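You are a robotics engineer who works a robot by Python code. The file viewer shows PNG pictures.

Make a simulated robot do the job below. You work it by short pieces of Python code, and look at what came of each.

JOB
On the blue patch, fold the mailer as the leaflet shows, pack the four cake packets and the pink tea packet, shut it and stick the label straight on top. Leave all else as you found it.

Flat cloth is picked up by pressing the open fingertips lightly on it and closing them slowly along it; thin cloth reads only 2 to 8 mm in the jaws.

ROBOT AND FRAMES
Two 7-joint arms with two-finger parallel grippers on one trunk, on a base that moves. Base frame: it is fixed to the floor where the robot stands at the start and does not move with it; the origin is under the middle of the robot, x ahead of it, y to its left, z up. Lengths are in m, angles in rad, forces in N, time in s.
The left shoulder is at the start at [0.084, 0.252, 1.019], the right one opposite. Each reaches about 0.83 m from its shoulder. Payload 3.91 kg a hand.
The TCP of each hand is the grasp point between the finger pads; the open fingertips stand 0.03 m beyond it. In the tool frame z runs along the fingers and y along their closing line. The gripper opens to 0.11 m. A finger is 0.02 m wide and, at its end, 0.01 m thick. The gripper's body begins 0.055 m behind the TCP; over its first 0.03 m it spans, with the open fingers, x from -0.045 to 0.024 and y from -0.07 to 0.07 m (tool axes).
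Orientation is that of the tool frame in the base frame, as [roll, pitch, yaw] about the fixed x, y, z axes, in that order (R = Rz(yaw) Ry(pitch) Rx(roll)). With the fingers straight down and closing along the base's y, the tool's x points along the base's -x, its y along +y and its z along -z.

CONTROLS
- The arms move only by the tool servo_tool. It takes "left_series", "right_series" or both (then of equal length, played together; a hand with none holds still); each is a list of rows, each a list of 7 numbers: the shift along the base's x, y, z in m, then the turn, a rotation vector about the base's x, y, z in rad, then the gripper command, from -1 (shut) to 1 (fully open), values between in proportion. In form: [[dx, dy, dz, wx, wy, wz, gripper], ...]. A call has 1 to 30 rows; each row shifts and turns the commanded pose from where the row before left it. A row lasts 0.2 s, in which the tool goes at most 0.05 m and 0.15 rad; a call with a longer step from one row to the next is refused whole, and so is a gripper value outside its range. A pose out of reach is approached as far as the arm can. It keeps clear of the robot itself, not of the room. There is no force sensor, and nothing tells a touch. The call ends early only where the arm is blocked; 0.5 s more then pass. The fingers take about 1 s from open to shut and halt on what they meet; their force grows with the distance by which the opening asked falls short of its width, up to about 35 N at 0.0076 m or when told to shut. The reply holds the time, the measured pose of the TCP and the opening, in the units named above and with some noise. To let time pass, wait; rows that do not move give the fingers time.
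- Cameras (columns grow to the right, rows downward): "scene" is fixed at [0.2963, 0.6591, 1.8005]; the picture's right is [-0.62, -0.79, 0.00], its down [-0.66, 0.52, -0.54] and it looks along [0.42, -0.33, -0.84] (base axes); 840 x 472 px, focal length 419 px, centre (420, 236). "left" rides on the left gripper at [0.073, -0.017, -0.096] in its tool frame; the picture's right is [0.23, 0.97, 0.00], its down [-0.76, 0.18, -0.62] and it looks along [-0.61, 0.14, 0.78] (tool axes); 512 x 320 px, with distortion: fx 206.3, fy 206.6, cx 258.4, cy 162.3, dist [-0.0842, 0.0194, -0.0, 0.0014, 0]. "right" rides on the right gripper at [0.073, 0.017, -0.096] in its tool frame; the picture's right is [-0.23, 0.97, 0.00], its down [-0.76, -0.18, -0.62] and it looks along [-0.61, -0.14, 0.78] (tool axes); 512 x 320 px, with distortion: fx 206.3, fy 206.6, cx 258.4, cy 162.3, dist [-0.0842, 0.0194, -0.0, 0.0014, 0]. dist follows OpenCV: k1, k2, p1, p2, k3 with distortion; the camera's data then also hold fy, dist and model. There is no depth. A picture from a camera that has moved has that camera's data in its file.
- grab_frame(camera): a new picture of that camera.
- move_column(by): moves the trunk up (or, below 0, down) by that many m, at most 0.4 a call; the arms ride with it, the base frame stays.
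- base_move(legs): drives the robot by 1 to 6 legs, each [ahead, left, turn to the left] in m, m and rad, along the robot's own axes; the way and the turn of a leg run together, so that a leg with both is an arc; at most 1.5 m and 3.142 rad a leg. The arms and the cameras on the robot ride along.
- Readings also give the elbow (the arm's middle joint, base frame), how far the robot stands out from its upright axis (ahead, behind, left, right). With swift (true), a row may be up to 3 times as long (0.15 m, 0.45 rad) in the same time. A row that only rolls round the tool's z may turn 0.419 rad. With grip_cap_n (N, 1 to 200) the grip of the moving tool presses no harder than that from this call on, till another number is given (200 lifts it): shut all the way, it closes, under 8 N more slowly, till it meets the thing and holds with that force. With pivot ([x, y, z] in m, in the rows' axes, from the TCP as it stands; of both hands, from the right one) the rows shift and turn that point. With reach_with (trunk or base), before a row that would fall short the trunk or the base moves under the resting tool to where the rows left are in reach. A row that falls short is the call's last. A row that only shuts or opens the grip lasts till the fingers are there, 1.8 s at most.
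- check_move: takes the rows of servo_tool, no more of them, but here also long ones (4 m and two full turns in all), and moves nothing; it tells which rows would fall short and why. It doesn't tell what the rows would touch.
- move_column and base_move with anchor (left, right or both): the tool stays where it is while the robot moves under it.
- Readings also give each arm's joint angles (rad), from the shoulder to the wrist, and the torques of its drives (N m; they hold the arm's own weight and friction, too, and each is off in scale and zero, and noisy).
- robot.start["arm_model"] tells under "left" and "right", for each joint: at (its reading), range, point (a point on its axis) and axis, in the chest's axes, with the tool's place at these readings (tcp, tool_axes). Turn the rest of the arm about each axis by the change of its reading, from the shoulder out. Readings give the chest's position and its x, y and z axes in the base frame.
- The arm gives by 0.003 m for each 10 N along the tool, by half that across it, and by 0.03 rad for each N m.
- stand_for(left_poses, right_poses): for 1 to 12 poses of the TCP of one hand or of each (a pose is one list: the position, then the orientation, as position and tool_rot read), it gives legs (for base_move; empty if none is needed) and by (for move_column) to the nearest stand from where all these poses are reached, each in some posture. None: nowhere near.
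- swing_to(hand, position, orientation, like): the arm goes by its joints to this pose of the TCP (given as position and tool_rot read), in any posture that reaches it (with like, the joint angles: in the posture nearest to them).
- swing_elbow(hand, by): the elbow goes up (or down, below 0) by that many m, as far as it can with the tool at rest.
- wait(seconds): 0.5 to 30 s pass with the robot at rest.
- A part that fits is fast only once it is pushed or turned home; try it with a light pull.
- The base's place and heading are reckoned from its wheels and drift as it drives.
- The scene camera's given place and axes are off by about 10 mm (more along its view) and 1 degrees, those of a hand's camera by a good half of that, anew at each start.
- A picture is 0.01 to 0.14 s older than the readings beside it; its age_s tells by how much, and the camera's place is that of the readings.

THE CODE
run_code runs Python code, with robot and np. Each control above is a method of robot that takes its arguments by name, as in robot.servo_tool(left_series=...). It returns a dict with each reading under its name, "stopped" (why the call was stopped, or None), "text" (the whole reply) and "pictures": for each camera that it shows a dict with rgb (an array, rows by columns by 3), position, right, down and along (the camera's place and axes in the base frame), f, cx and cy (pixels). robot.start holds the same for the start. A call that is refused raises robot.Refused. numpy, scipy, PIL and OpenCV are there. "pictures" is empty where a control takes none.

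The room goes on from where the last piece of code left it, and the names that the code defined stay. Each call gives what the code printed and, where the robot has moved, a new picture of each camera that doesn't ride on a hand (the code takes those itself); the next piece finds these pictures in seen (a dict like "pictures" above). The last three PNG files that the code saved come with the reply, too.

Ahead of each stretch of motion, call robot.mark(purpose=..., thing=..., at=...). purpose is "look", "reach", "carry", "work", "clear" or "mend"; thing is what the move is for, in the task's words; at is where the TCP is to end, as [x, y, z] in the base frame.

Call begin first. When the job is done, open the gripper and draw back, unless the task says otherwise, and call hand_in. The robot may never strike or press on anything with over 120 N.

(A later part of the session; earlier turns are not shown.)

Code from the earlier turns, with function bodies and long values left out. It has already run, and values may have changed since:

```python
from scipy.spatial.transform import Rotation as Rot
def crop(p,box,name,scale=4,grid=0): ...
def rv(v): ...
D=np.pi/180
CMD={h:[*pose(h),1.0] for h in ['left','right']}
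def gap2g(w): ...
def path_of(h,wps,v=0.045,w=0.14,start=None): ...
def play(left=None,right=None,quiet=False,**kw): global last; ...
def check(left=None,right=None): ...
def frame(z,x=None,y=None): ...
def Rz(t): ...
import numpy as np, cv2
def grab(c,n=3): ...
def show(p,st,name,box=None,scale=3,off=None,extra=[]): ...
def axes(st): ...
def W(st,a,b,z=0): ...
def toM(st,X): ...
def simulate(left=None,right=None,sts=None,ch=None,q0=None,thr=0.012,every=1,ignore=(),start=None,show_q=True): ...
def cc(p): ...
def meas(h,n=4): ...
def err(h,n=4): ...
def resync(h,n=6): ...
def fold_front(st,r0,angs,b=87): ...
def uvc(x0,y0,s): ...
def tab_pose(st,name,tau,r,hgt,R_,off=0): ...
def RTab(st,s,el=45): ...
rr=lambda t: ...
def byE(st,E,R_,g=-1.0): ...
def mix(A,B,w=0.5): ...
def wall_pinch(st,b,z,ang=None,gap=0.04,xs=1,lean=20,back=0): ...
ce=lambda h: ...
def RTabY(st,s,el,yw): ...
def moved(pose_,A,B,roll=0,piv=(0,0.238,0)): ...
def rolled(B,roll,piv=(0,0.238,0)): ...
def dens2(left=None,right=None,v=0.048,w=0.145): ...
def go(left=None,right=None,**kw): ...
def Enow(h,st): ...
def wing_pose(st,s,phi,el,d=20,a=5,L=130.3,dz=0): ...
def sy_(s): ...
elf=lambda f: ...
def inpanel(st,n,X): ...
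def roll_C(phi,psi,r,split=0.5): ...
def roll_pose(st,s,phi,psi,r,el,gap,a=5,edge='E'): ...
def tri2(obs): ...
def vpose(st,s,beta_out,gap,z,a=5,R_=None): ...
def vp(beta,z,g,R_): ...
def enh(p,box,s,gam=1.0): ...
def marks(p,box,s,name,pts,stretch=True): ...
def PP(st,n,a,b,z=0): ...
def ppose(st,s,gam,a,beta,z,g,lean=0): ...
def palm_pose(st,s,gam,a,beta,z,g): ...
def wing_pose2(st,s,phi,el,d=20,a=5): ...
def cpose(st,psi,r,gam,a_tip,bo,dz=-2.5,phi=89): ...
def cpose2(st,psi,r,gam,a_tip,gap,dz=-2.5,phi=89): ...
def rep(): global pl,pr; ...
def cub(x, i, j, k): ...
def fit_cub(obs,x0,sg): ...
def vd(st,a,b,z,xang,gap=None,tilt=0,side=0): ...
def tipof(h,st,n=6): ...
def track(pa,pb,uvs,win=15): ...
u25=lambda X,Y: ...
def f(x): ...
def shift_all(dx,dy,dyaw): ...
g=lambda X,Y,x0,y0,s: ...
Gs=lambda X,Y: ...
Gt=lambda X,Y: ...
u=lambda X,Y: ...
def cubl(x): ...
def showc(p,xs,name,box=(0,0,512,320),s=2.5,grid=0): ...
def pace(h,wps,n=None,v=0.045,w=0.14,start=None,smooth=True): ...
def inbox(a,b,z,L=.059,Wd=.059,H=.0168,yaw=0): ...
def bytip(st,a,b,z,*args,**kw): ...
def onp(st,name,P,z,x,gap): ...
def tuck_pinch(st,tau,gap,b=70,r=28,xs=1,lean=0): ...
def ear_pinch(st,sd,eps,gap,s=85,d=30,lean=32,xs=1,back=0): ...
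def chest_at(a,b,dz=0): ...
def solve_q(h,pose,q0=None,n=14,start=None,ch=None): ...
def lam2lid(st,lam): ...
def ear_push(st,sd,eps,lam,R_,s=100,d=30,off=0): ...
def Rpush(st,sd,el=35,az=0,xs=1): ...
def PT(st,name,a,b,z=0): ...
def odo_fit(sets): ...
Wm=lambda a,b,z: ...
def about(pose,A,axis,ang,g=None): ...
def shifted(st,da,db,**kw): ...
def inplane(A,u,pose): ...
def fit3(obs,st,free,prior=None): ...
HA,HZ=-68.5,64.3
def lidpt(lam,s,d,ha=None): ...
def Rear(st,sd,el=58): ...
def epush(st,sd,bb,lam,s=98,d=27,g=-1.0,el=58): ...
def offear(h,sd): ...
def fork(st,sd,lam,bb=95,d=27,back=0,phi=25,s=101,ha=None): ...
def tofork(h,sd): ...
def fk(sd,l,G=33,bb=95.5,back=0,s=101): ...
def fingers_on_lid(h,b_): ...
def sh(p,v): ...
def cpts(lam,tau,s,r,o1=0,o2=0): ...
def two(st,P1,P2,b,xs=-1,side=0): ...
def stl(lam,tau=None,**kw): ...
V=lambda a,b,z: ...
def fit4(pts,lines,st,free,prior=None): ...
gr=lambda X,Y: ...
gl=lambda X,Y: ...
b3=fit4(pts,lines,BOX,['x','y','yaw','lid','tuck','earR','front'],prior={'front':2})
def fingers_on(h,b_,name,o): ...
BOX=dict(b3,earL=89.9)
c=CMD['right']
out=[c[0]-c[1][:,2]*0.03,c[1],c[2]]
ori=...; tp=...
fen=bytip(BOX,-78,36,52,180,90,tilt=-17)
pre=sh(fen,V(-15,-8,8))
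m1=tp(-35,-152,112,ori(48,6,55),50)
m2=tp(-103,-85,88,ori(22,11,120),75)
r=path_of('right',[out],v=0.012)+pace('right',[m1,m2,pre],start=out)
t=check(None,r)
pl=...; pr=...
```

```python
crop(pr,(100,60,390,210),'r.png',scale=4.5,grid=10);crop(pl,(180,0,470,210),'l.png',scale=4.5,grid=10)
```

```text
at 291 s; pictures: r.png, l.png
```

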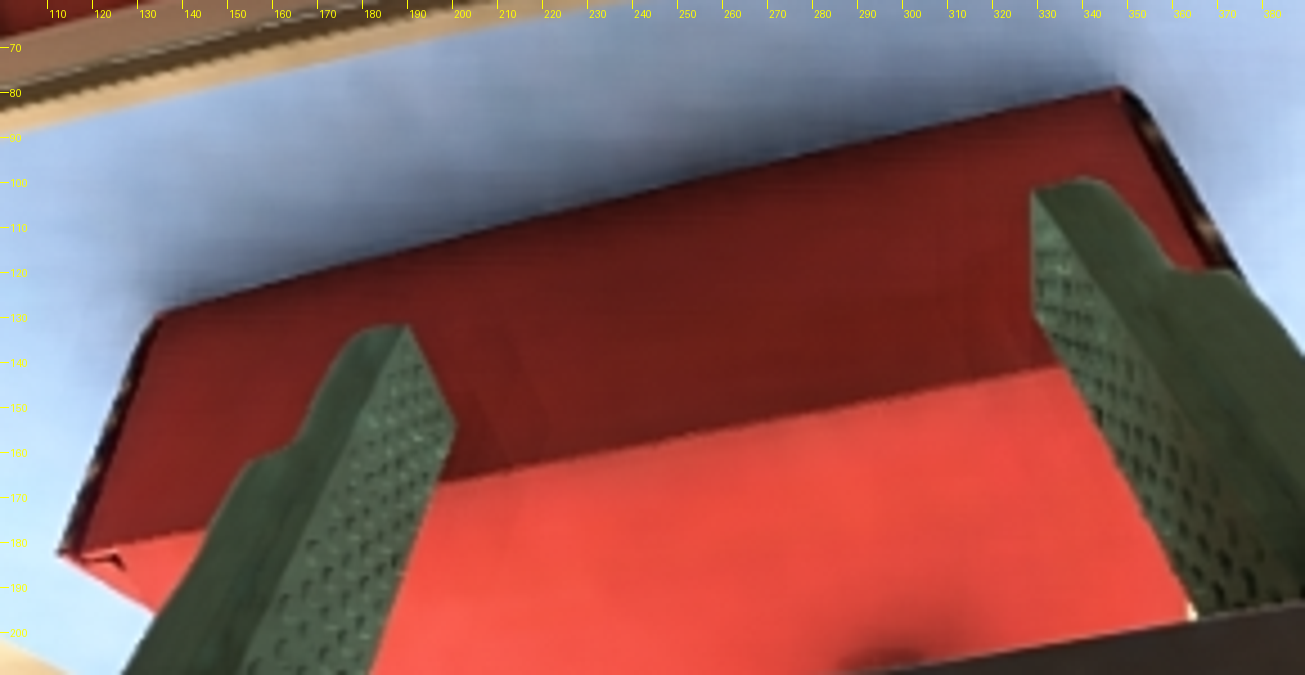

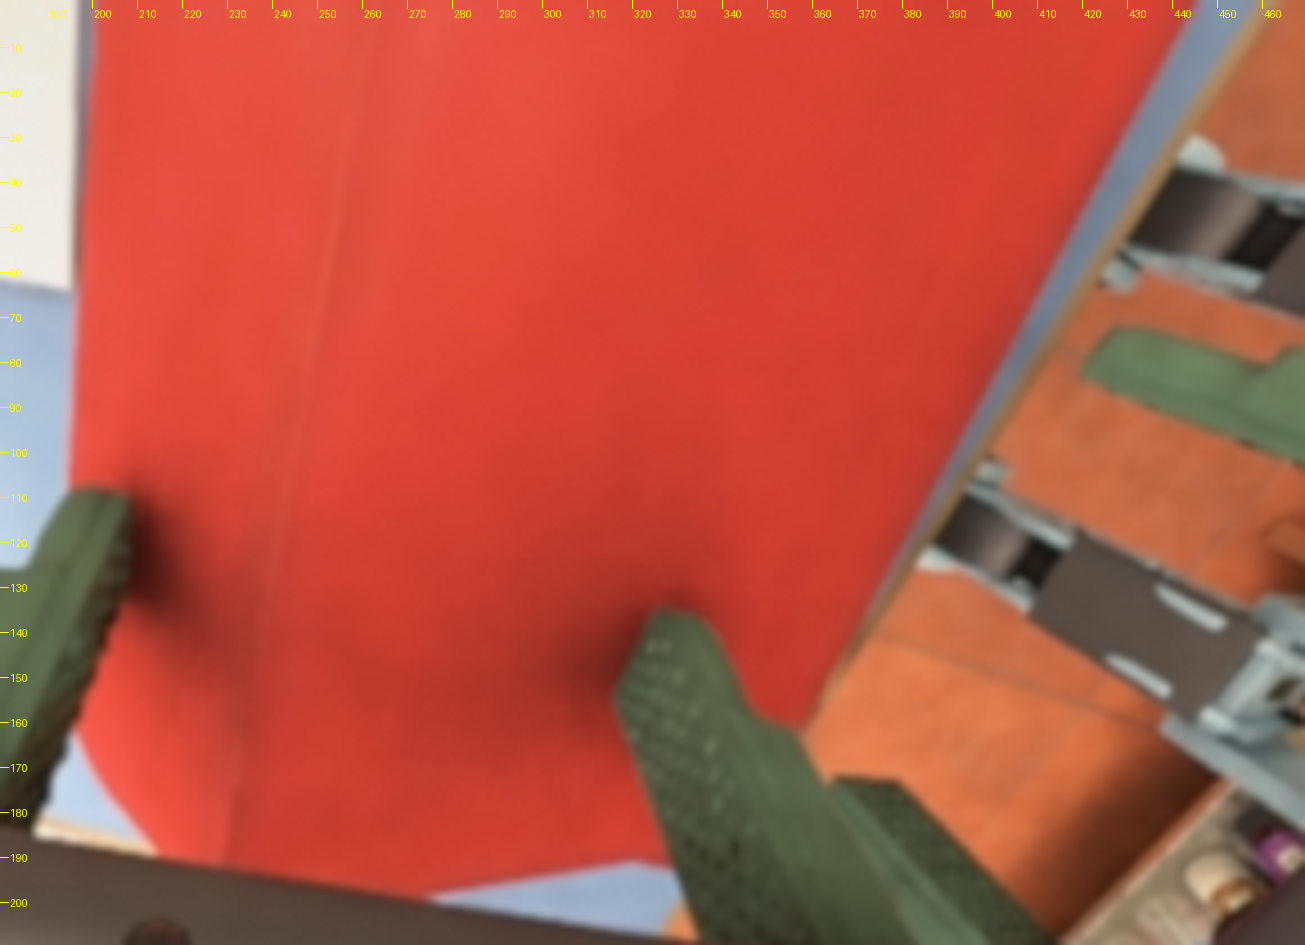

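```python
gr=lambda X,Y:g(X,Y,100,60,4.5)
pts=[(pr,'base',(-66.2,-108,-0.8),gr(155,314)),(pr,'base',(-66.2,108,-0.8),gr(1128,87)),(pr,'back',(-128.8,-105.4,-1.1),gr(82,550))]
lines=[(pl,'lid',(-128.8,-97,-1.1),(-128.8,97,-1.1),[gl(1199,5),gl(805,722)]),(pl,'lid',(-258.5,-97,-1.1),(-258.5,97,-1.1),[gl(358,100),gl(300,440),gl(231,830)]),(pl,'tuck',(-316.5,-74,-1.1),(-316.5,74,-1.1),[gl(96,5),gl(70,470)]),(pl,'lid',(-128.8,97.1,-1.1),(-258.5,97.1,-1.1),[gl(435,897),gl(625,863)]),
(pr,'back',(-128.8,-97,-1.1),(-128.8,97,-1.1),[gr(450,482),gr(1050,369)])]
b4=fit4(pts,lines,BOX,['x','y','yaw','back','lid','tuck'],prior={'back':3})
print(180-b4['back']-b4['lid'])
print(fingers_on('left',b4,'lid',128.8)[0],fingers_on('left',b4,'tuck',258.5)[1])
p_,R_=meas('right',10)
for sy in(1,-1): print(np.round(toM(b4,p_+R_@np.array([-.0095,sy*.047,.0287]))*1000,1))
show(pl,b4,'l.png',scale=2.5);show(pr,b4,'r.png',scale=2.5)
```

```text
res [ 0.4 -0.  -0.5 -0.2 -0.4  1.3  0.4  0.8  0.4 -0.6 -0.5  0.3 -0.3  0.3  0.7 -0.5 -0.3]
x=0.7293±0.00076, y=0.6848±0.00063, yaw=-0.1615±0.0047, back=91.4±0.83, lid=59.74±1.3, tuck=73.22±1 | in BOX [-2.1  0.3  0. ] yaw 0.64
28.856068854902624
[-62.9  40.1  -3.8] [-31.5  38.3  -3.6]
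[-80.1  74.3  64.7]
[-81.2 -19.7  65.2]
at 291 s; pictures: l.png, r.png
```

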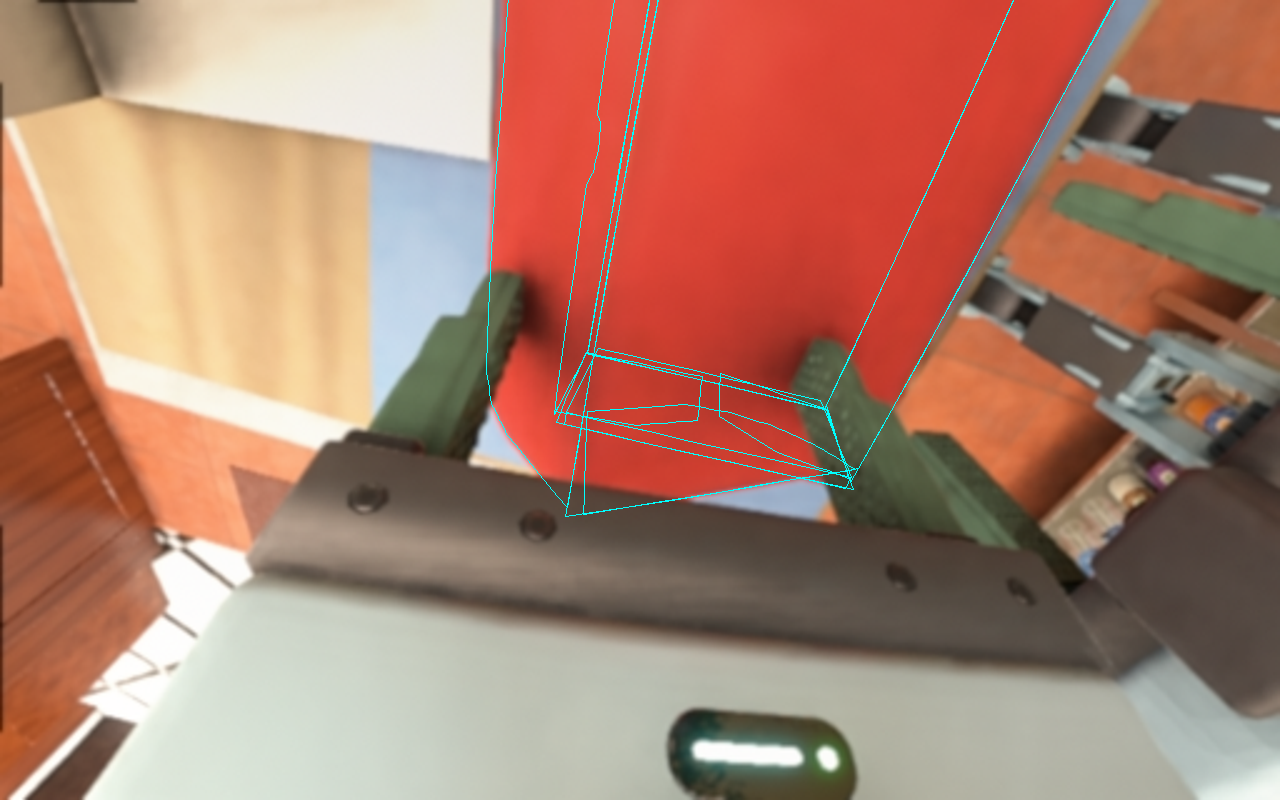

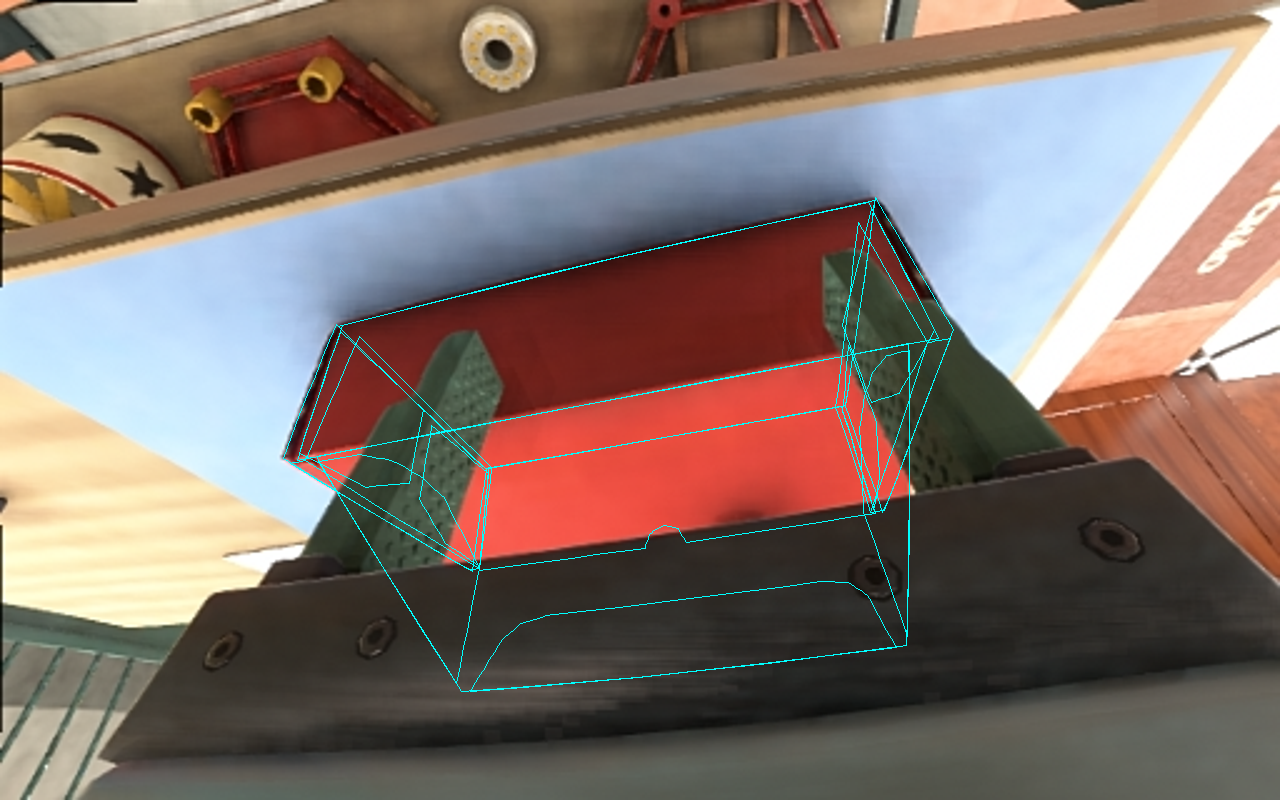

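```python
BOX=dict(b4);HA=-65.6+63.2*np.sin((BOX['back']-90)*D)
resync('right',10)
fen=bytip(BOX,-75.3,36,48.5,180,90,tilt=-17);fen[2]=CMD['right'][2]
r=path_of('right',[fen],v=0.008)
def fp(lam,tau,s=63,r=31.5,side=4): return two(BOX,*cpts(lam,tau,s,r,2.7,2.5)[:2],39,-1,side=side)
p0=fp(28.9,73.2);pm,Rm=meas('left',10)
print(np.round((p0[0]-pm)*1000,1),np.round(Rot.from_matrix(p0[1]@Rm.T).as_rotvec()/D,1),(p0[2]+1)*55)
dL=CMD['left'][0]-pm;print(dL*1000)
seq=[(29.3,81),(29.7,88.5),(30,96),(30,103),(29.7,110)]
l=[sh(fp(*s),dL) for s in seq];print([round((p[2]+1)*55,1) for p in l])
l=[CMD['left']]*len(r)+l
sts=[BOX]*len(r)+[stl(*s) for s in seq]
simulate(l,r,sts,thr=0.02)
```

```text
[-0.1 -0.3  0.1] [-0.  -0.   1.2] 85.81432285568617
[ 0.2981 -1.8585  1.6418]
[82.7, 79.4, 75.8, 72.3, 68.7]
   ('left', 'fingers', 'lid') 3.8 mm @0
   ('left', 'fingers', 'tuck') 4.0 mm @0
   ('right', 'fingers', 'back') 2.3 mm @2
   ('right', 'fingers', 'btL') 14.5 mm @2
   ('right', 'fingers', 'earL') 9.5 mm @5
   ('right', 'fingers', 'inL') 11.6 mm @2
   ('right', 'fingers', 'lid') 5.4 mm @3
   ('right', 'fingers', 'outL') 17.5 mm @2
   ('right', 'fingers', 'spL') 13.0 mm @2
left q end [ 2.41  0.25 -2.2   1.64 -0.96  1.07 -0.44] margin [0.5  0.64 0.33 0.81 1.8  0.94 2.57] elbow [-0.121  0.456  0.436]
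right q end [ 2.4  -0.05 -2.09  1.96 -1.53  0.97 -1.27] margin [0.54 0.35 0.47 0.51 1.34 1.03 1.73] elbow [-0.115 -0.063  0.438]
at 291 s; pictures: none, as the robot has not moved
```

```python
fen=bytip(BOX,-74.3,36,48.5,180,90,tilt=-17);fen[2]=CMD['right'][2]
r=path_of('right',[fen],v=0.008)
play(None,r,quiet=True)
seq=[(29.4,84),(29.8,93),(30,101.5),(29.8,110)]
l=[sh(fp(*s),dL) for s in seq];print([round((p[2]+1)*55,1) for p in l])
robot.mark(purpose='work',thing='mailer tuck flap (fold in)',at=[float(v) for v in l[-1][0]])
play(l,None)
pl=grab('left',6);pr=grab('right',6)
S=stl(29.8,106)
show(pl,S,'l.png',scale=2.5);show(pr,S,'r.png',scale=2.5)
print(err('left'),err('right'))
```

```text
[81.4, 77.3, 73.1, 68.7]
t=293.4 stopped=None
 left p=[0.7593 0.7215 1.0706] err(mm)=[ 0.1  1.9 -2.5] rot_err=[-0.001 -0.008 -0.007] gap=0.0703 q=[ 2.41  0.26 -2.2   1.66 -0.98  1.06 -0.43] tq=[11.3  0.8  6.7 -1.5  0.7  0.3  0.1]
 right p=[0.652  0.7331 1.0221] err(mm)=[-1.1 -0.6  0.7] rot_err=[ 0.006  0.002 -0.001] gap=0.0897 q=[ 2.41 -0.05 -2.1   1.97 -1.52  0.96 -1.28] tq=[15.6  2.6  4.8 -5.3 -0.7  0.1 -0.1]
 left joints allow a turn about the tool's z of: [2.618, -3.665]
(array([-0.381 ,  2.5319, -1.1944]), array([-0.0022, -0.0095, -0.0052])) (array([-0.4235, -0.593 , -0.3137]), array([ 0.0053,  0.0026, -0.0022]))
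at 293 s; pictures: scene, l.png, r.png
```

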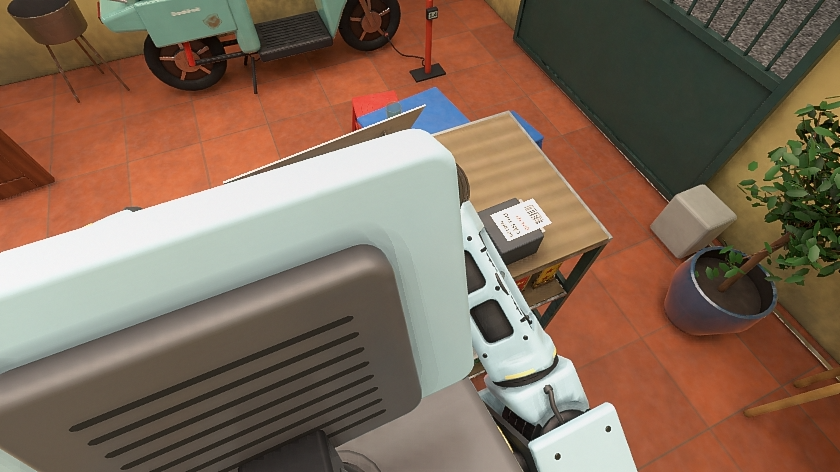

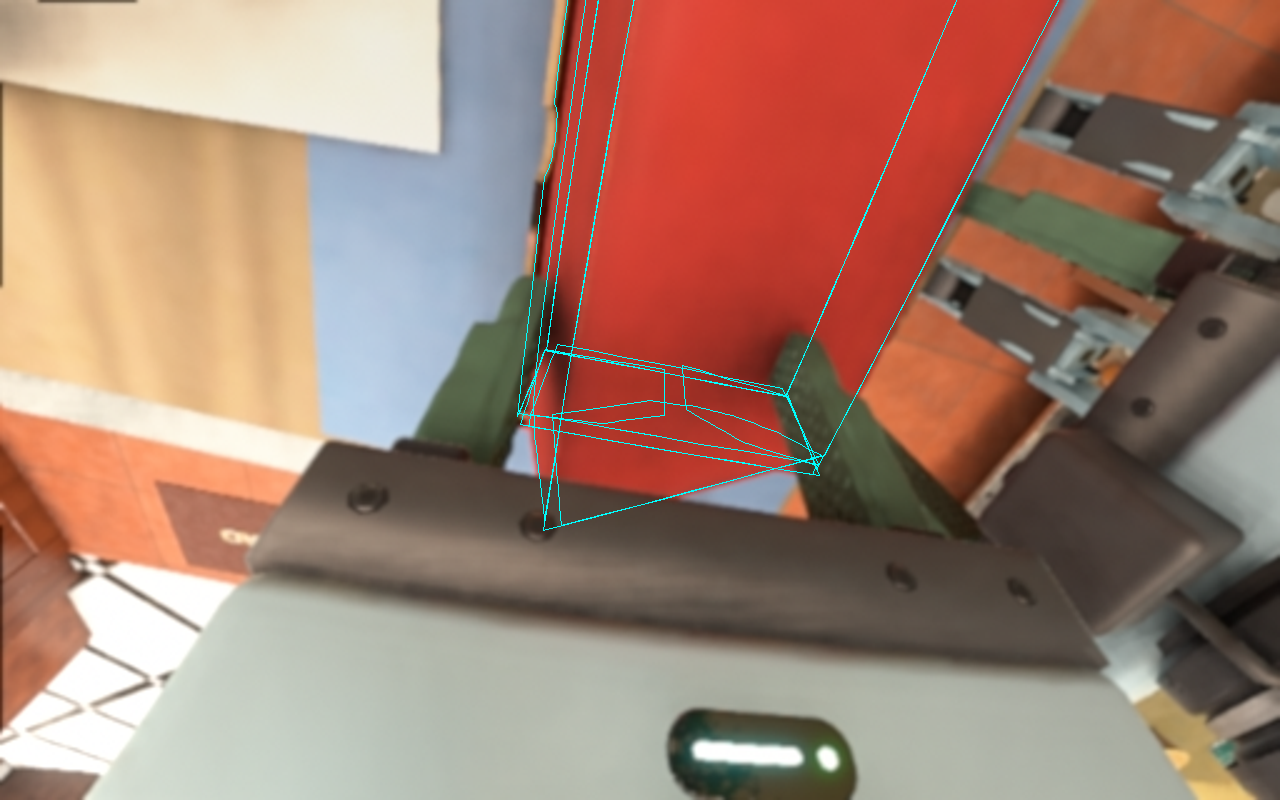

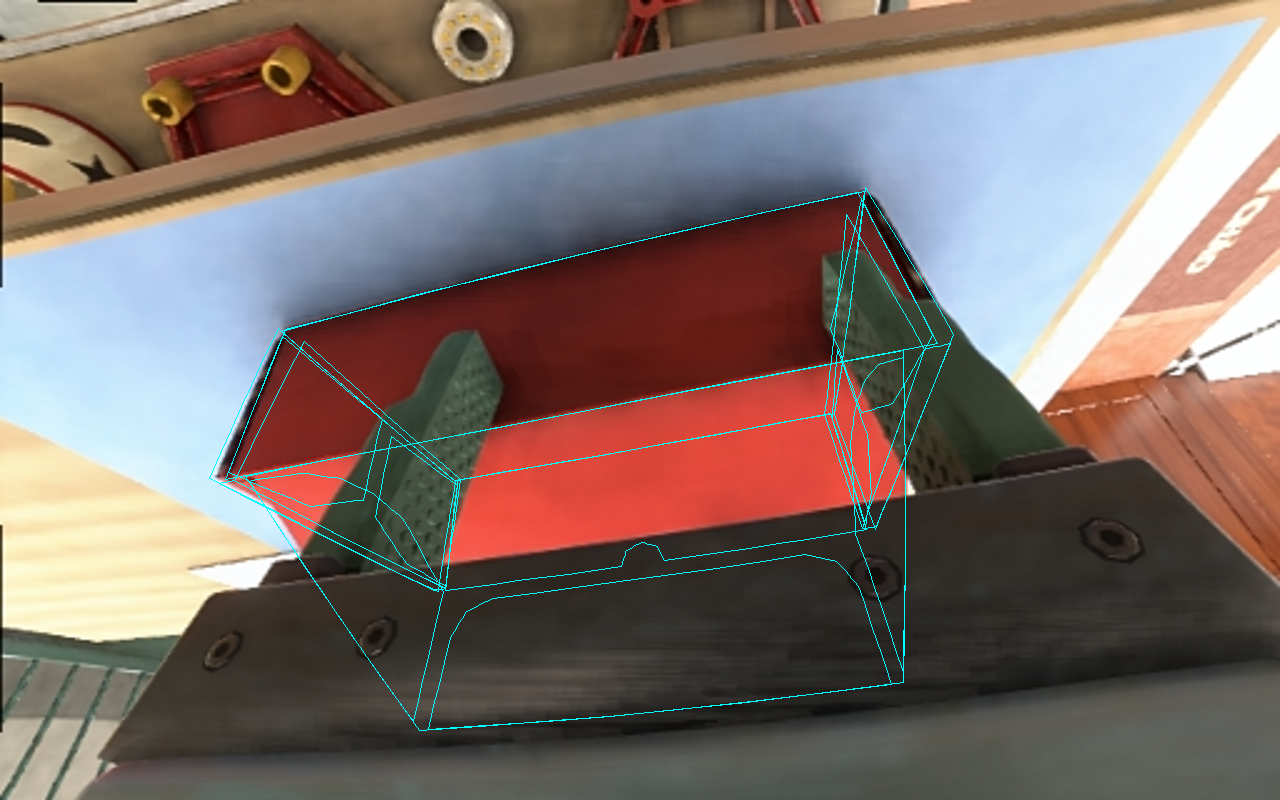

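```python
crop(pl,(195,0,285,130),'l.png',scale=8,grid=10)
im=pl['rgb'].astype(float)
for v in (5,15,25,35,60,80,95): print(v,' '.join('%d:%d/%d'%(u,im[v,u,0],im[v,u,1]) for u in range(int(219-v*0.11),int(236-v*0.11))))
```

```text
5 218:127/132 219:130/131 220:140/132 221:171/146 222:205/165 223:220/171 224:219/166 225:196/145 226:143/93 227:92/40 228:79/19 229:100/26 230:139/47 231:170/63 232:182/65 233:184/62 234:182/61
15 217:127/133 218:130/130 219:146/134 220:179/151 221:210/167 222:222/172 223:214/163 224:175/128 225:117/72 226:73/25 227:76/16 228:114/36 229:156/58 230:178/65 231:184/64 232:185/62 233:185/62
25 216:124/131 217:130/130 218:154/140 219:192/162 220:216/173 221:222/173 222:204/157 223:153/108 224:94/50 225:69/18 226:86/21 227:128/42 228:165/61 229:180/65 230:183/62 231:185/62 232:186/62
35 215:128/134 216:134/132 217:158/141 218:194/161 219:213/168 220:213/164 221:192/144 222:138/93 223:83/36 224:69/13 225:99/26 226:141/49 227:171/63 228:182/65 229:186/64 230:188/63 231:189/63
60 212:130/140 213:128/138 214:128/135 215:130/132 216:144/136 217:172/147 218:199/159 219:211/162 220:200/146 221:156/94 222:136/54 223:169/65 224:190/70 225:194/67 226:194/66 227:193/64 228:192/64
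80 210:135/145 211:134/142 212:123/125 213:89/81 214:62/41 215:63/32 216:64/25 217:60/15 218:69/12 219:107/32 220:154/58 221:181/68 222:189/68 223:192/66 224:193/66 225:192/66 226:191/65
95 208:139/147 209:145/144 210:165/145 211:194/152 212:213/155 213:206/144 214:165/107 215:109/56 216:80/22 217:108/33 218:154/58 219:180/68 220:188/68 221:188/64 222:188/64 223:187/63 224:185/62
at 293 s; pictures: l.png
```

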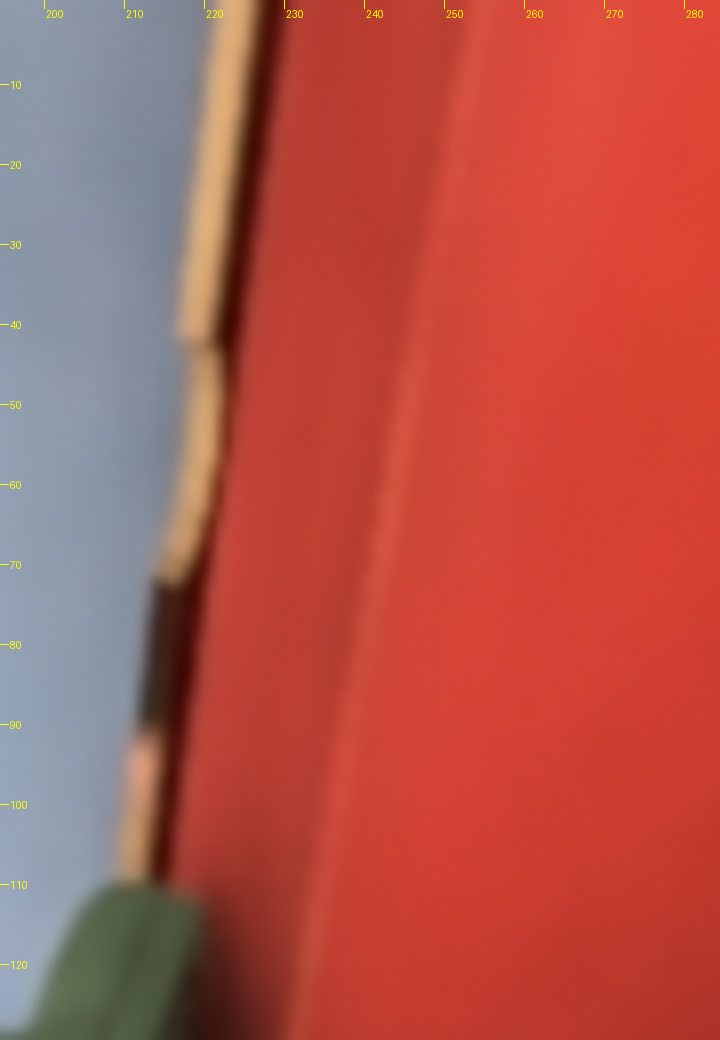

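```python
lines=[(pl,'front',(128.1,-97,1.1),(128.1,97,1.1),[(225.8,5),(223.2,25),(222.0,35),(214.0,95)]),(pl,'front',(128.1,-97,-1.1),(128.1,97,-1.1),[(221.0,5),(218.4,25),(217.3,35),(210.3,95)]),
(pl,'tuck',(-316.5,-74,-1.1),(-316.5,74,-1.1),[(229.7,5),(227.0,25),(225.8,35),(219.6,80),(217.7,95)]),
(pl,'lid',(-258.5,-97,-1.1),(-258.5,97,-1.1),[g(475,40,195,0,8),g(385,540,195,0,8),g(300,980,195,0,8)]),
(pl,'lid',(-128.8,-97,-1.1),(-128.8,97,-1.1),[u25(1060,3),u25(925,270)]),(pl,'lid',(-128.8,97.1,-1.1),(-258.5,97.1,-1.1),[u25(680,495),u25(750,475)])]
pts=[(pr,'base',(-66.2,-108,-0.8),u25(283,330)),(pr,'base',(-66.2,108,-0.8),u25(867,190)),(pl,'front',(128.1,-10.8,-1.1),(217,42))]
b5=fit4(pts,lines,S,['x','y','yaw','back','lid','tuck','front'],prior={'back':1,'front':1.5,'lid':1.5})
lam=180-b5['back']-b5['lid'];print(lam)
T=toM(b5,PT(b5,'tuck',-316.5,0,-1.1))*1000;Fw=toM(b5,PT(b5,'front',128.1,0,1.1))*1000;H=toM(b5,PT(b5,'lid',-128.8,0,0))*1000
print(T,Fw,H,np.linalg.norm(T-H),np.linalg.norm(Fw-H),toM(b5,cc(pl)['position'])*1000)
print(fingers_on('left',b5,'lid',128.8)[0],fingers_on('left',b5,'tuck',258.5)[1])
```

```text
res [-0.1 -0.2  0.2 -0.1  0.4 -1.5 -0.8 -0.9 -0.9 -0.3  0.7  0.8  0.7  0.8  0.1  0.  -0.2  0.   0.  -0.4 -0.6  0.4  0.1 -0.3  1.3  1.6]
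x=0.7302±0.00057, y=0.6853±0.00059, yaw=-0.1623±0.0047, back=90.81±0.59, lid=59.19±0.93, tuck=105.2±0.63, front=86.75±0.6 | in BOX [0.9 0.7 0. ] yaw -0.05
30.0020642313764
[63.5701 -0.     73.341 ] [68.0201  0.     63.4912] [-64.6584  -0.      64.214 ] 128.5528614689362 132.6803824558841 [ 44.3025 -25.8008 236.3242]
[-62.2  39.1  -4.3] [-31.5  38.8  -1.7]
at 293 s; pictures: none, as the robot has not moved
```

```python
BOX=dict(b5);HA=-64.66
A=W(BOX,HA/1000,0,HZ/1000);ax=axes(BOX)[2]
c=CMD['left'];l=[about(c,A,ax,d) for d in (3,6,9.3,12.5)]
sts=[stl(30-d,105) for d in (3,6,9.3,12.5)]
simulate(l,None,sts,thr=0.02)
robot.mark(purpose='work',thing='mailer lid (shut, tuck inside the front wall)',at=[float(v) for v in l[-1][0]])
play(l,None)
pl=grab('left',6);pr=grab('right',6)
S=sts[-1]
show(pl,S,'l.png',scale=2.5);show(pr,S,'r.png',scale=2.5);crop(pl,(170,0,300,180),'l2.png',scale=6,grid=10)
print(err('left'),err('right'))
```

```text
('left', 'fingers', 'front') 5.6 mm @3
   ('left', 'fingers', 'lid') 3.9 mm @0
   ('left', 'fingers', 'tuck') 1.5 mm @3
   ('right', 'fingers', 'back') 1.6 mm @0
   ('right', 'fingers', 'btL') 15.2 mm @0
   ('right', 'fingers', 'earL') 9.5 mm @0
   ('right', 'fingers', 'inL') 12.3 mm @0
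   ('right', 'fingers', 'lid') 4.6 mm @1
   ('right', 'fingers', 'outL') 18.3 mm @0
   ('right', 'fingers', 'spL') 13.6 mm @0
left q end [ 2.26  0.22 -2.16  1.41 -0.82  1.26 -0.6 ] margin [0.59 0.62 0.38 0.92 1.94 0.75 2.4 ] elbow [-0.099  0.446  0.393]
t=295.1 stopped=None
 left p=[0.7695 0.7216 1.0525] err(mm)=[-1.4  3.9 -0.1] rot_err=[-0.005 -0.007 -0.003] gap=0.0706 q=[ 2.26  0.23 -2.15  1.43 -0.83  1.25 -0.6 ] tq=[12.4  1.1  7.4 -1.6  1.1  0.5  0. ]
 right p=[0.6519 0.7331 1.0221] err(mm)=[-1.2 -0.6  0.7] rot_err=[ 0.006  0.002 -0.001] gap=0.0897 q=[ 2.41 -0.04 -2.1   1.97 -1.52  0.96 -1.28] tq=[15.4  2.6  4.4 -5.2 -0.8  0.1 -0.1]
 left joints allow a turn about the tool's z of: [2.618, -3.84]
(array([-0.9847,  3.5396,  0.0667]), array([-0.0034, -0.0081, -0.0057])) (array([-0.4192, -0.6798, -0.2141]), array([ 0.0053,  0.0026, -0.0021]))
at 295 s; pictures: scene, l.png, r.png, l2.png
```

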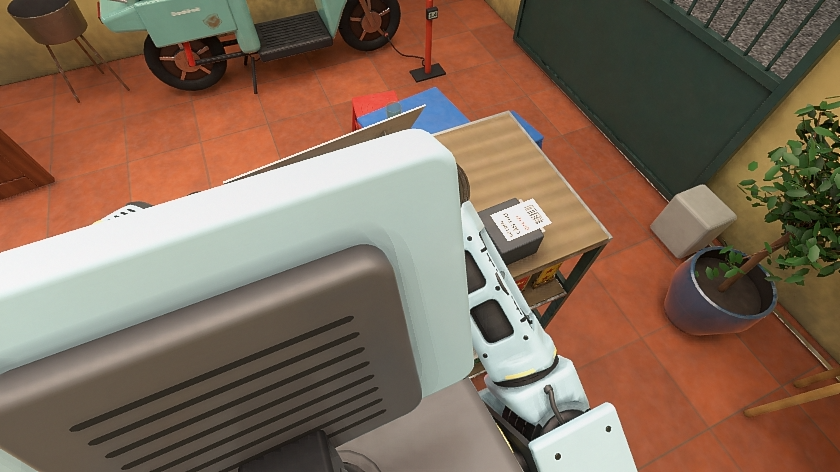

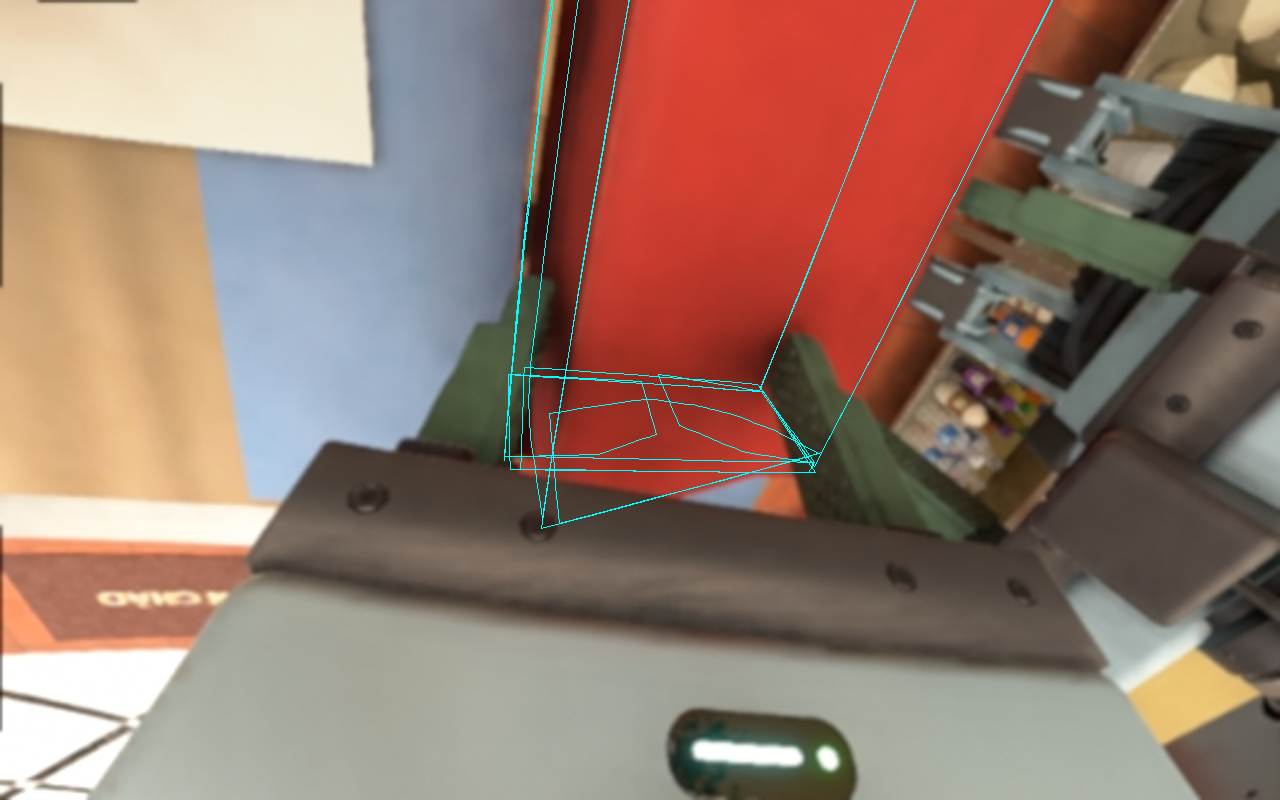

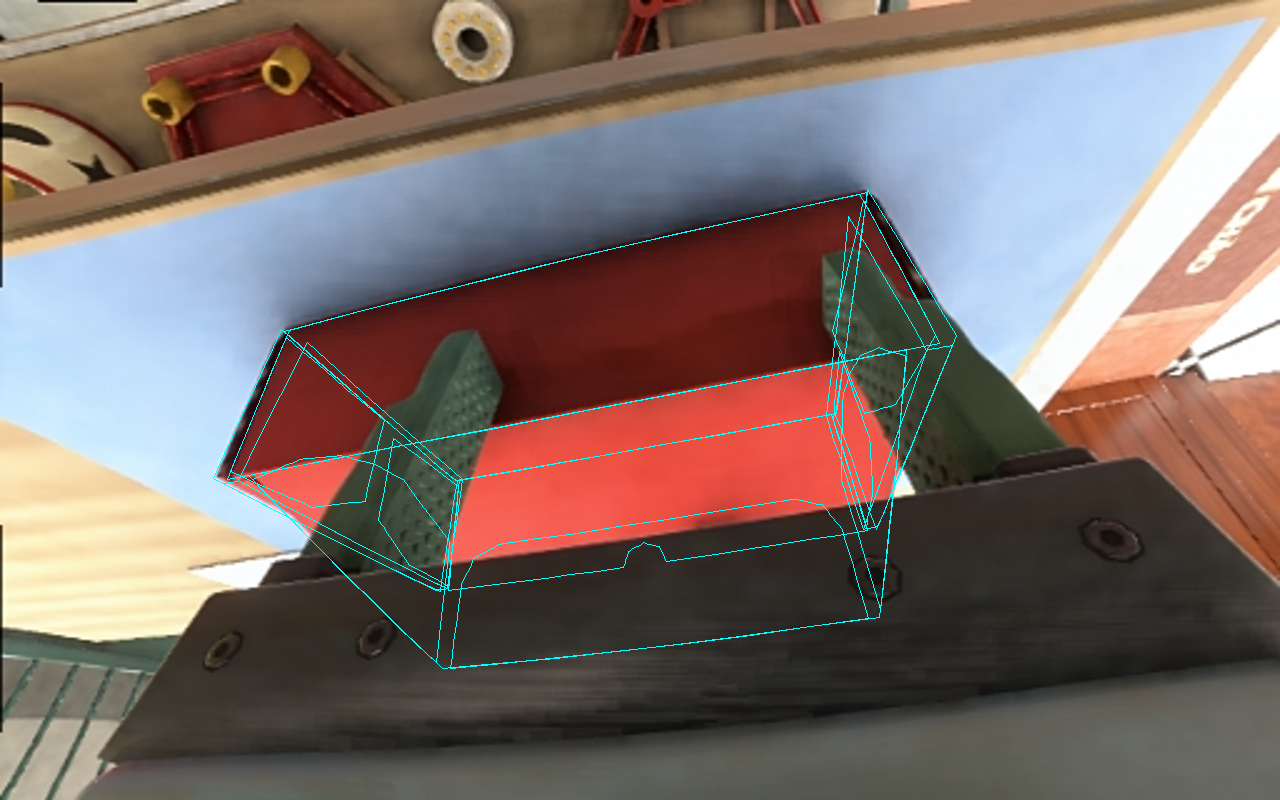

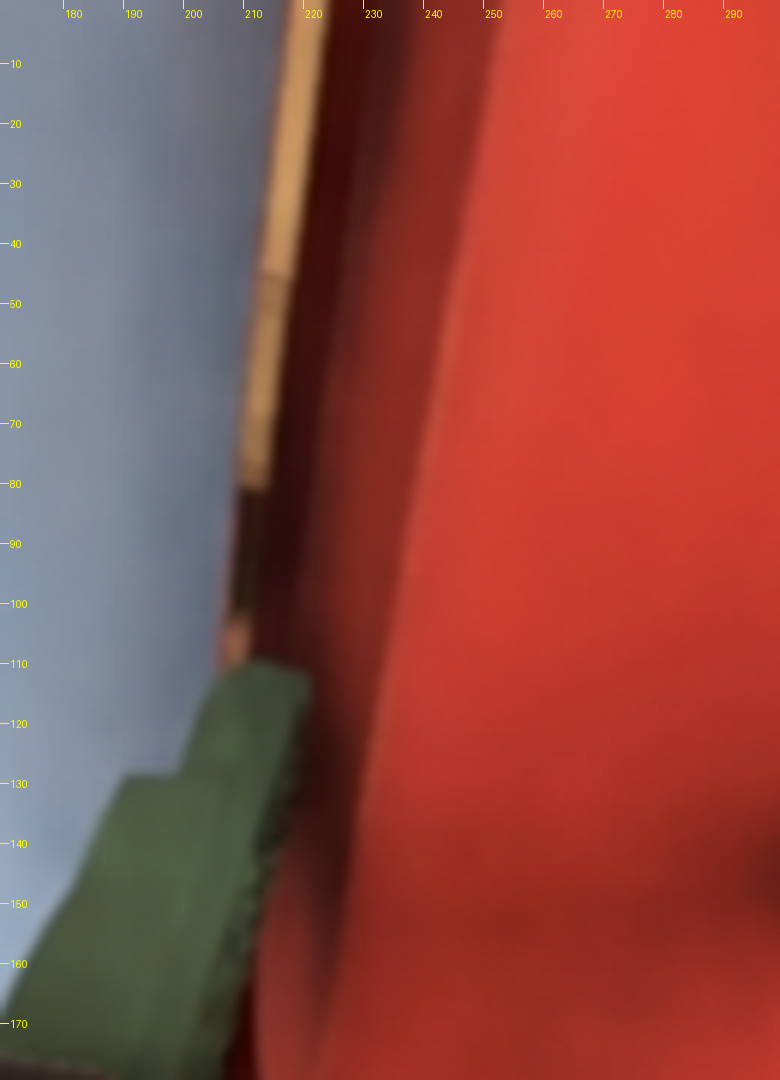

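```python
pm,Rm=meas('left',10);dL=CMD['left'][0]-pm
print(fingers_on('left',S,'lid',128.8)[0],[np.round(toM(BOX,pm+Rm@np.array([0,sy*.0353,.0287]))*1000,1) for sy in(1,-1)])
def pp(lam,G,pitch,s=62.2,side=3,b=40):
    P1=cpts(lam,105,s,30,3.0,0)[0];P2=P1+G*np.array([np.cos(pitch*D),-np.sin(pitch*D)])
    return two(BOX,P1,P2,b,-1,side=side),P1,P2
seq=[(16.5,76,10.5),(14.5,84,8),(10.5,84,6),(6,84,4),(2.5,84,2.5),(0.5,84,1.5)]
l=[]
for s_ in seq:
    p,P1,P2=pp(*s_);print(s_,np.round(P1,1),np.round(P2,1));l.append(sh(p,dL*0.6))
sts=[stl(s_[0],92+s_[0]*0.5) for s_ in seq]
simulate(l,None,sts,thr=0.025)
```

```text
[-61.9  40.   -5.6] [array([-7.3, 40. , 88.1]), array([61.6, 39.7, 72.9])]
(16.5, 76, 10.5) [-6.2 85.9] [68.5 72. ]
(14.5, 84, 8) [-5.5 83.8] [77.7 72.2]
(10.5, 84, 6) [-4.2 79.7] [79.3 70.9]
(6, 84, 4) [-3.2 74.9] [80.6 69. ]
(2.5, 84, 2.5) [-2.7 71.1] [81.2 67.4]
(0.5, 84, 1.5) [-2.5 68.9] [81.5 66.7]
   ('left', 'fingers', 'front') 6.7 mm @0
   ('left', 'fingers', 'lid') 2.5 mm @5
   ('left', 'fingers', 'tuck') 6.3 mm @0
   ('right', 'fingers', 'back') 1.6 mm @0
   ('right', 'fingers', 'btL') 15.2 mm @0
   ('right', 'fingers', 'earL') 9.5 mm @5
   ('right', 'fingers', 'inL') 12.3 mm @0
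   ('right', 'fingers', 'lid') 4.6 mm @2
   ('right', 'fingers', 'outL') 18.3 mm @0
   ('right', 'fingers', 'spL') 13.6 mm @0
left q end [ 2.33  0.22 -2.22  1.55 -0.99  1.07 -0.48] margin [0.64 0.62 0.35 0.96 1.88 0.77 2.42] elbow [-0.107  0.447  0.411]
at 295 s; pictures: none, as the robot has not moved
```

```python
robot.mark(purpose='work',thing='mailer lid (press shut)',at=[float(v) for v in l[-1][0]])
play(l,None)
pl=grab('left',6);pr=grab('right',6)
S=stl(0.5,90)
show(pl,S,'l.png',scale=2.5);show(pr,S,'r.png',scale=2.5);crop(pl,(170,0,400,200),'l2.png',scale=5,grid=10)
print(err('left'),err('right'),fingers_on('left',S,'lid',128.8)[0])
```

```text
t=296.7 stopped=None
 left p=[0.7745 0.7201 1.0392] err(mm)=[-2.7  2.5 -1.5] rot_err=[-0.002  0.006  0.001] gap=0.0840 q=[ 2.29  0.22 -2.22  1.54 -0.99  1.06 -0.48] tq=[11.6  1.   5.8 -2.4 -0.3  0.1 -0.1]
 right p=[0.6526 0.7334 1.0223] err(mm)=[-0.5 -0.3  0.9] rot_err=[ 0.004 -0.    -0.004] gap=0.0897 q=[ 2.38 -0.06 -2.12  1.95 -1.53  0.94 -1.27] tq=[15.4  1.8  4.6 -4.  -0.2 -0.2 -0.1]
 left joints allow a turn about the tool's z of: [2.618, -3.665]
(array([-1.384 ,  2.3391, -0.4564]), array([-0.0008,  0.0051,  0.0017])) (array([ 0.7147, -0.4567,  0.0296]), array([ 0.0061, -0.0014, -0.0035])) [-61.2  40.   -3.9]
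at 297 s; pictures: scene, l.png, r.png, l2.png
```

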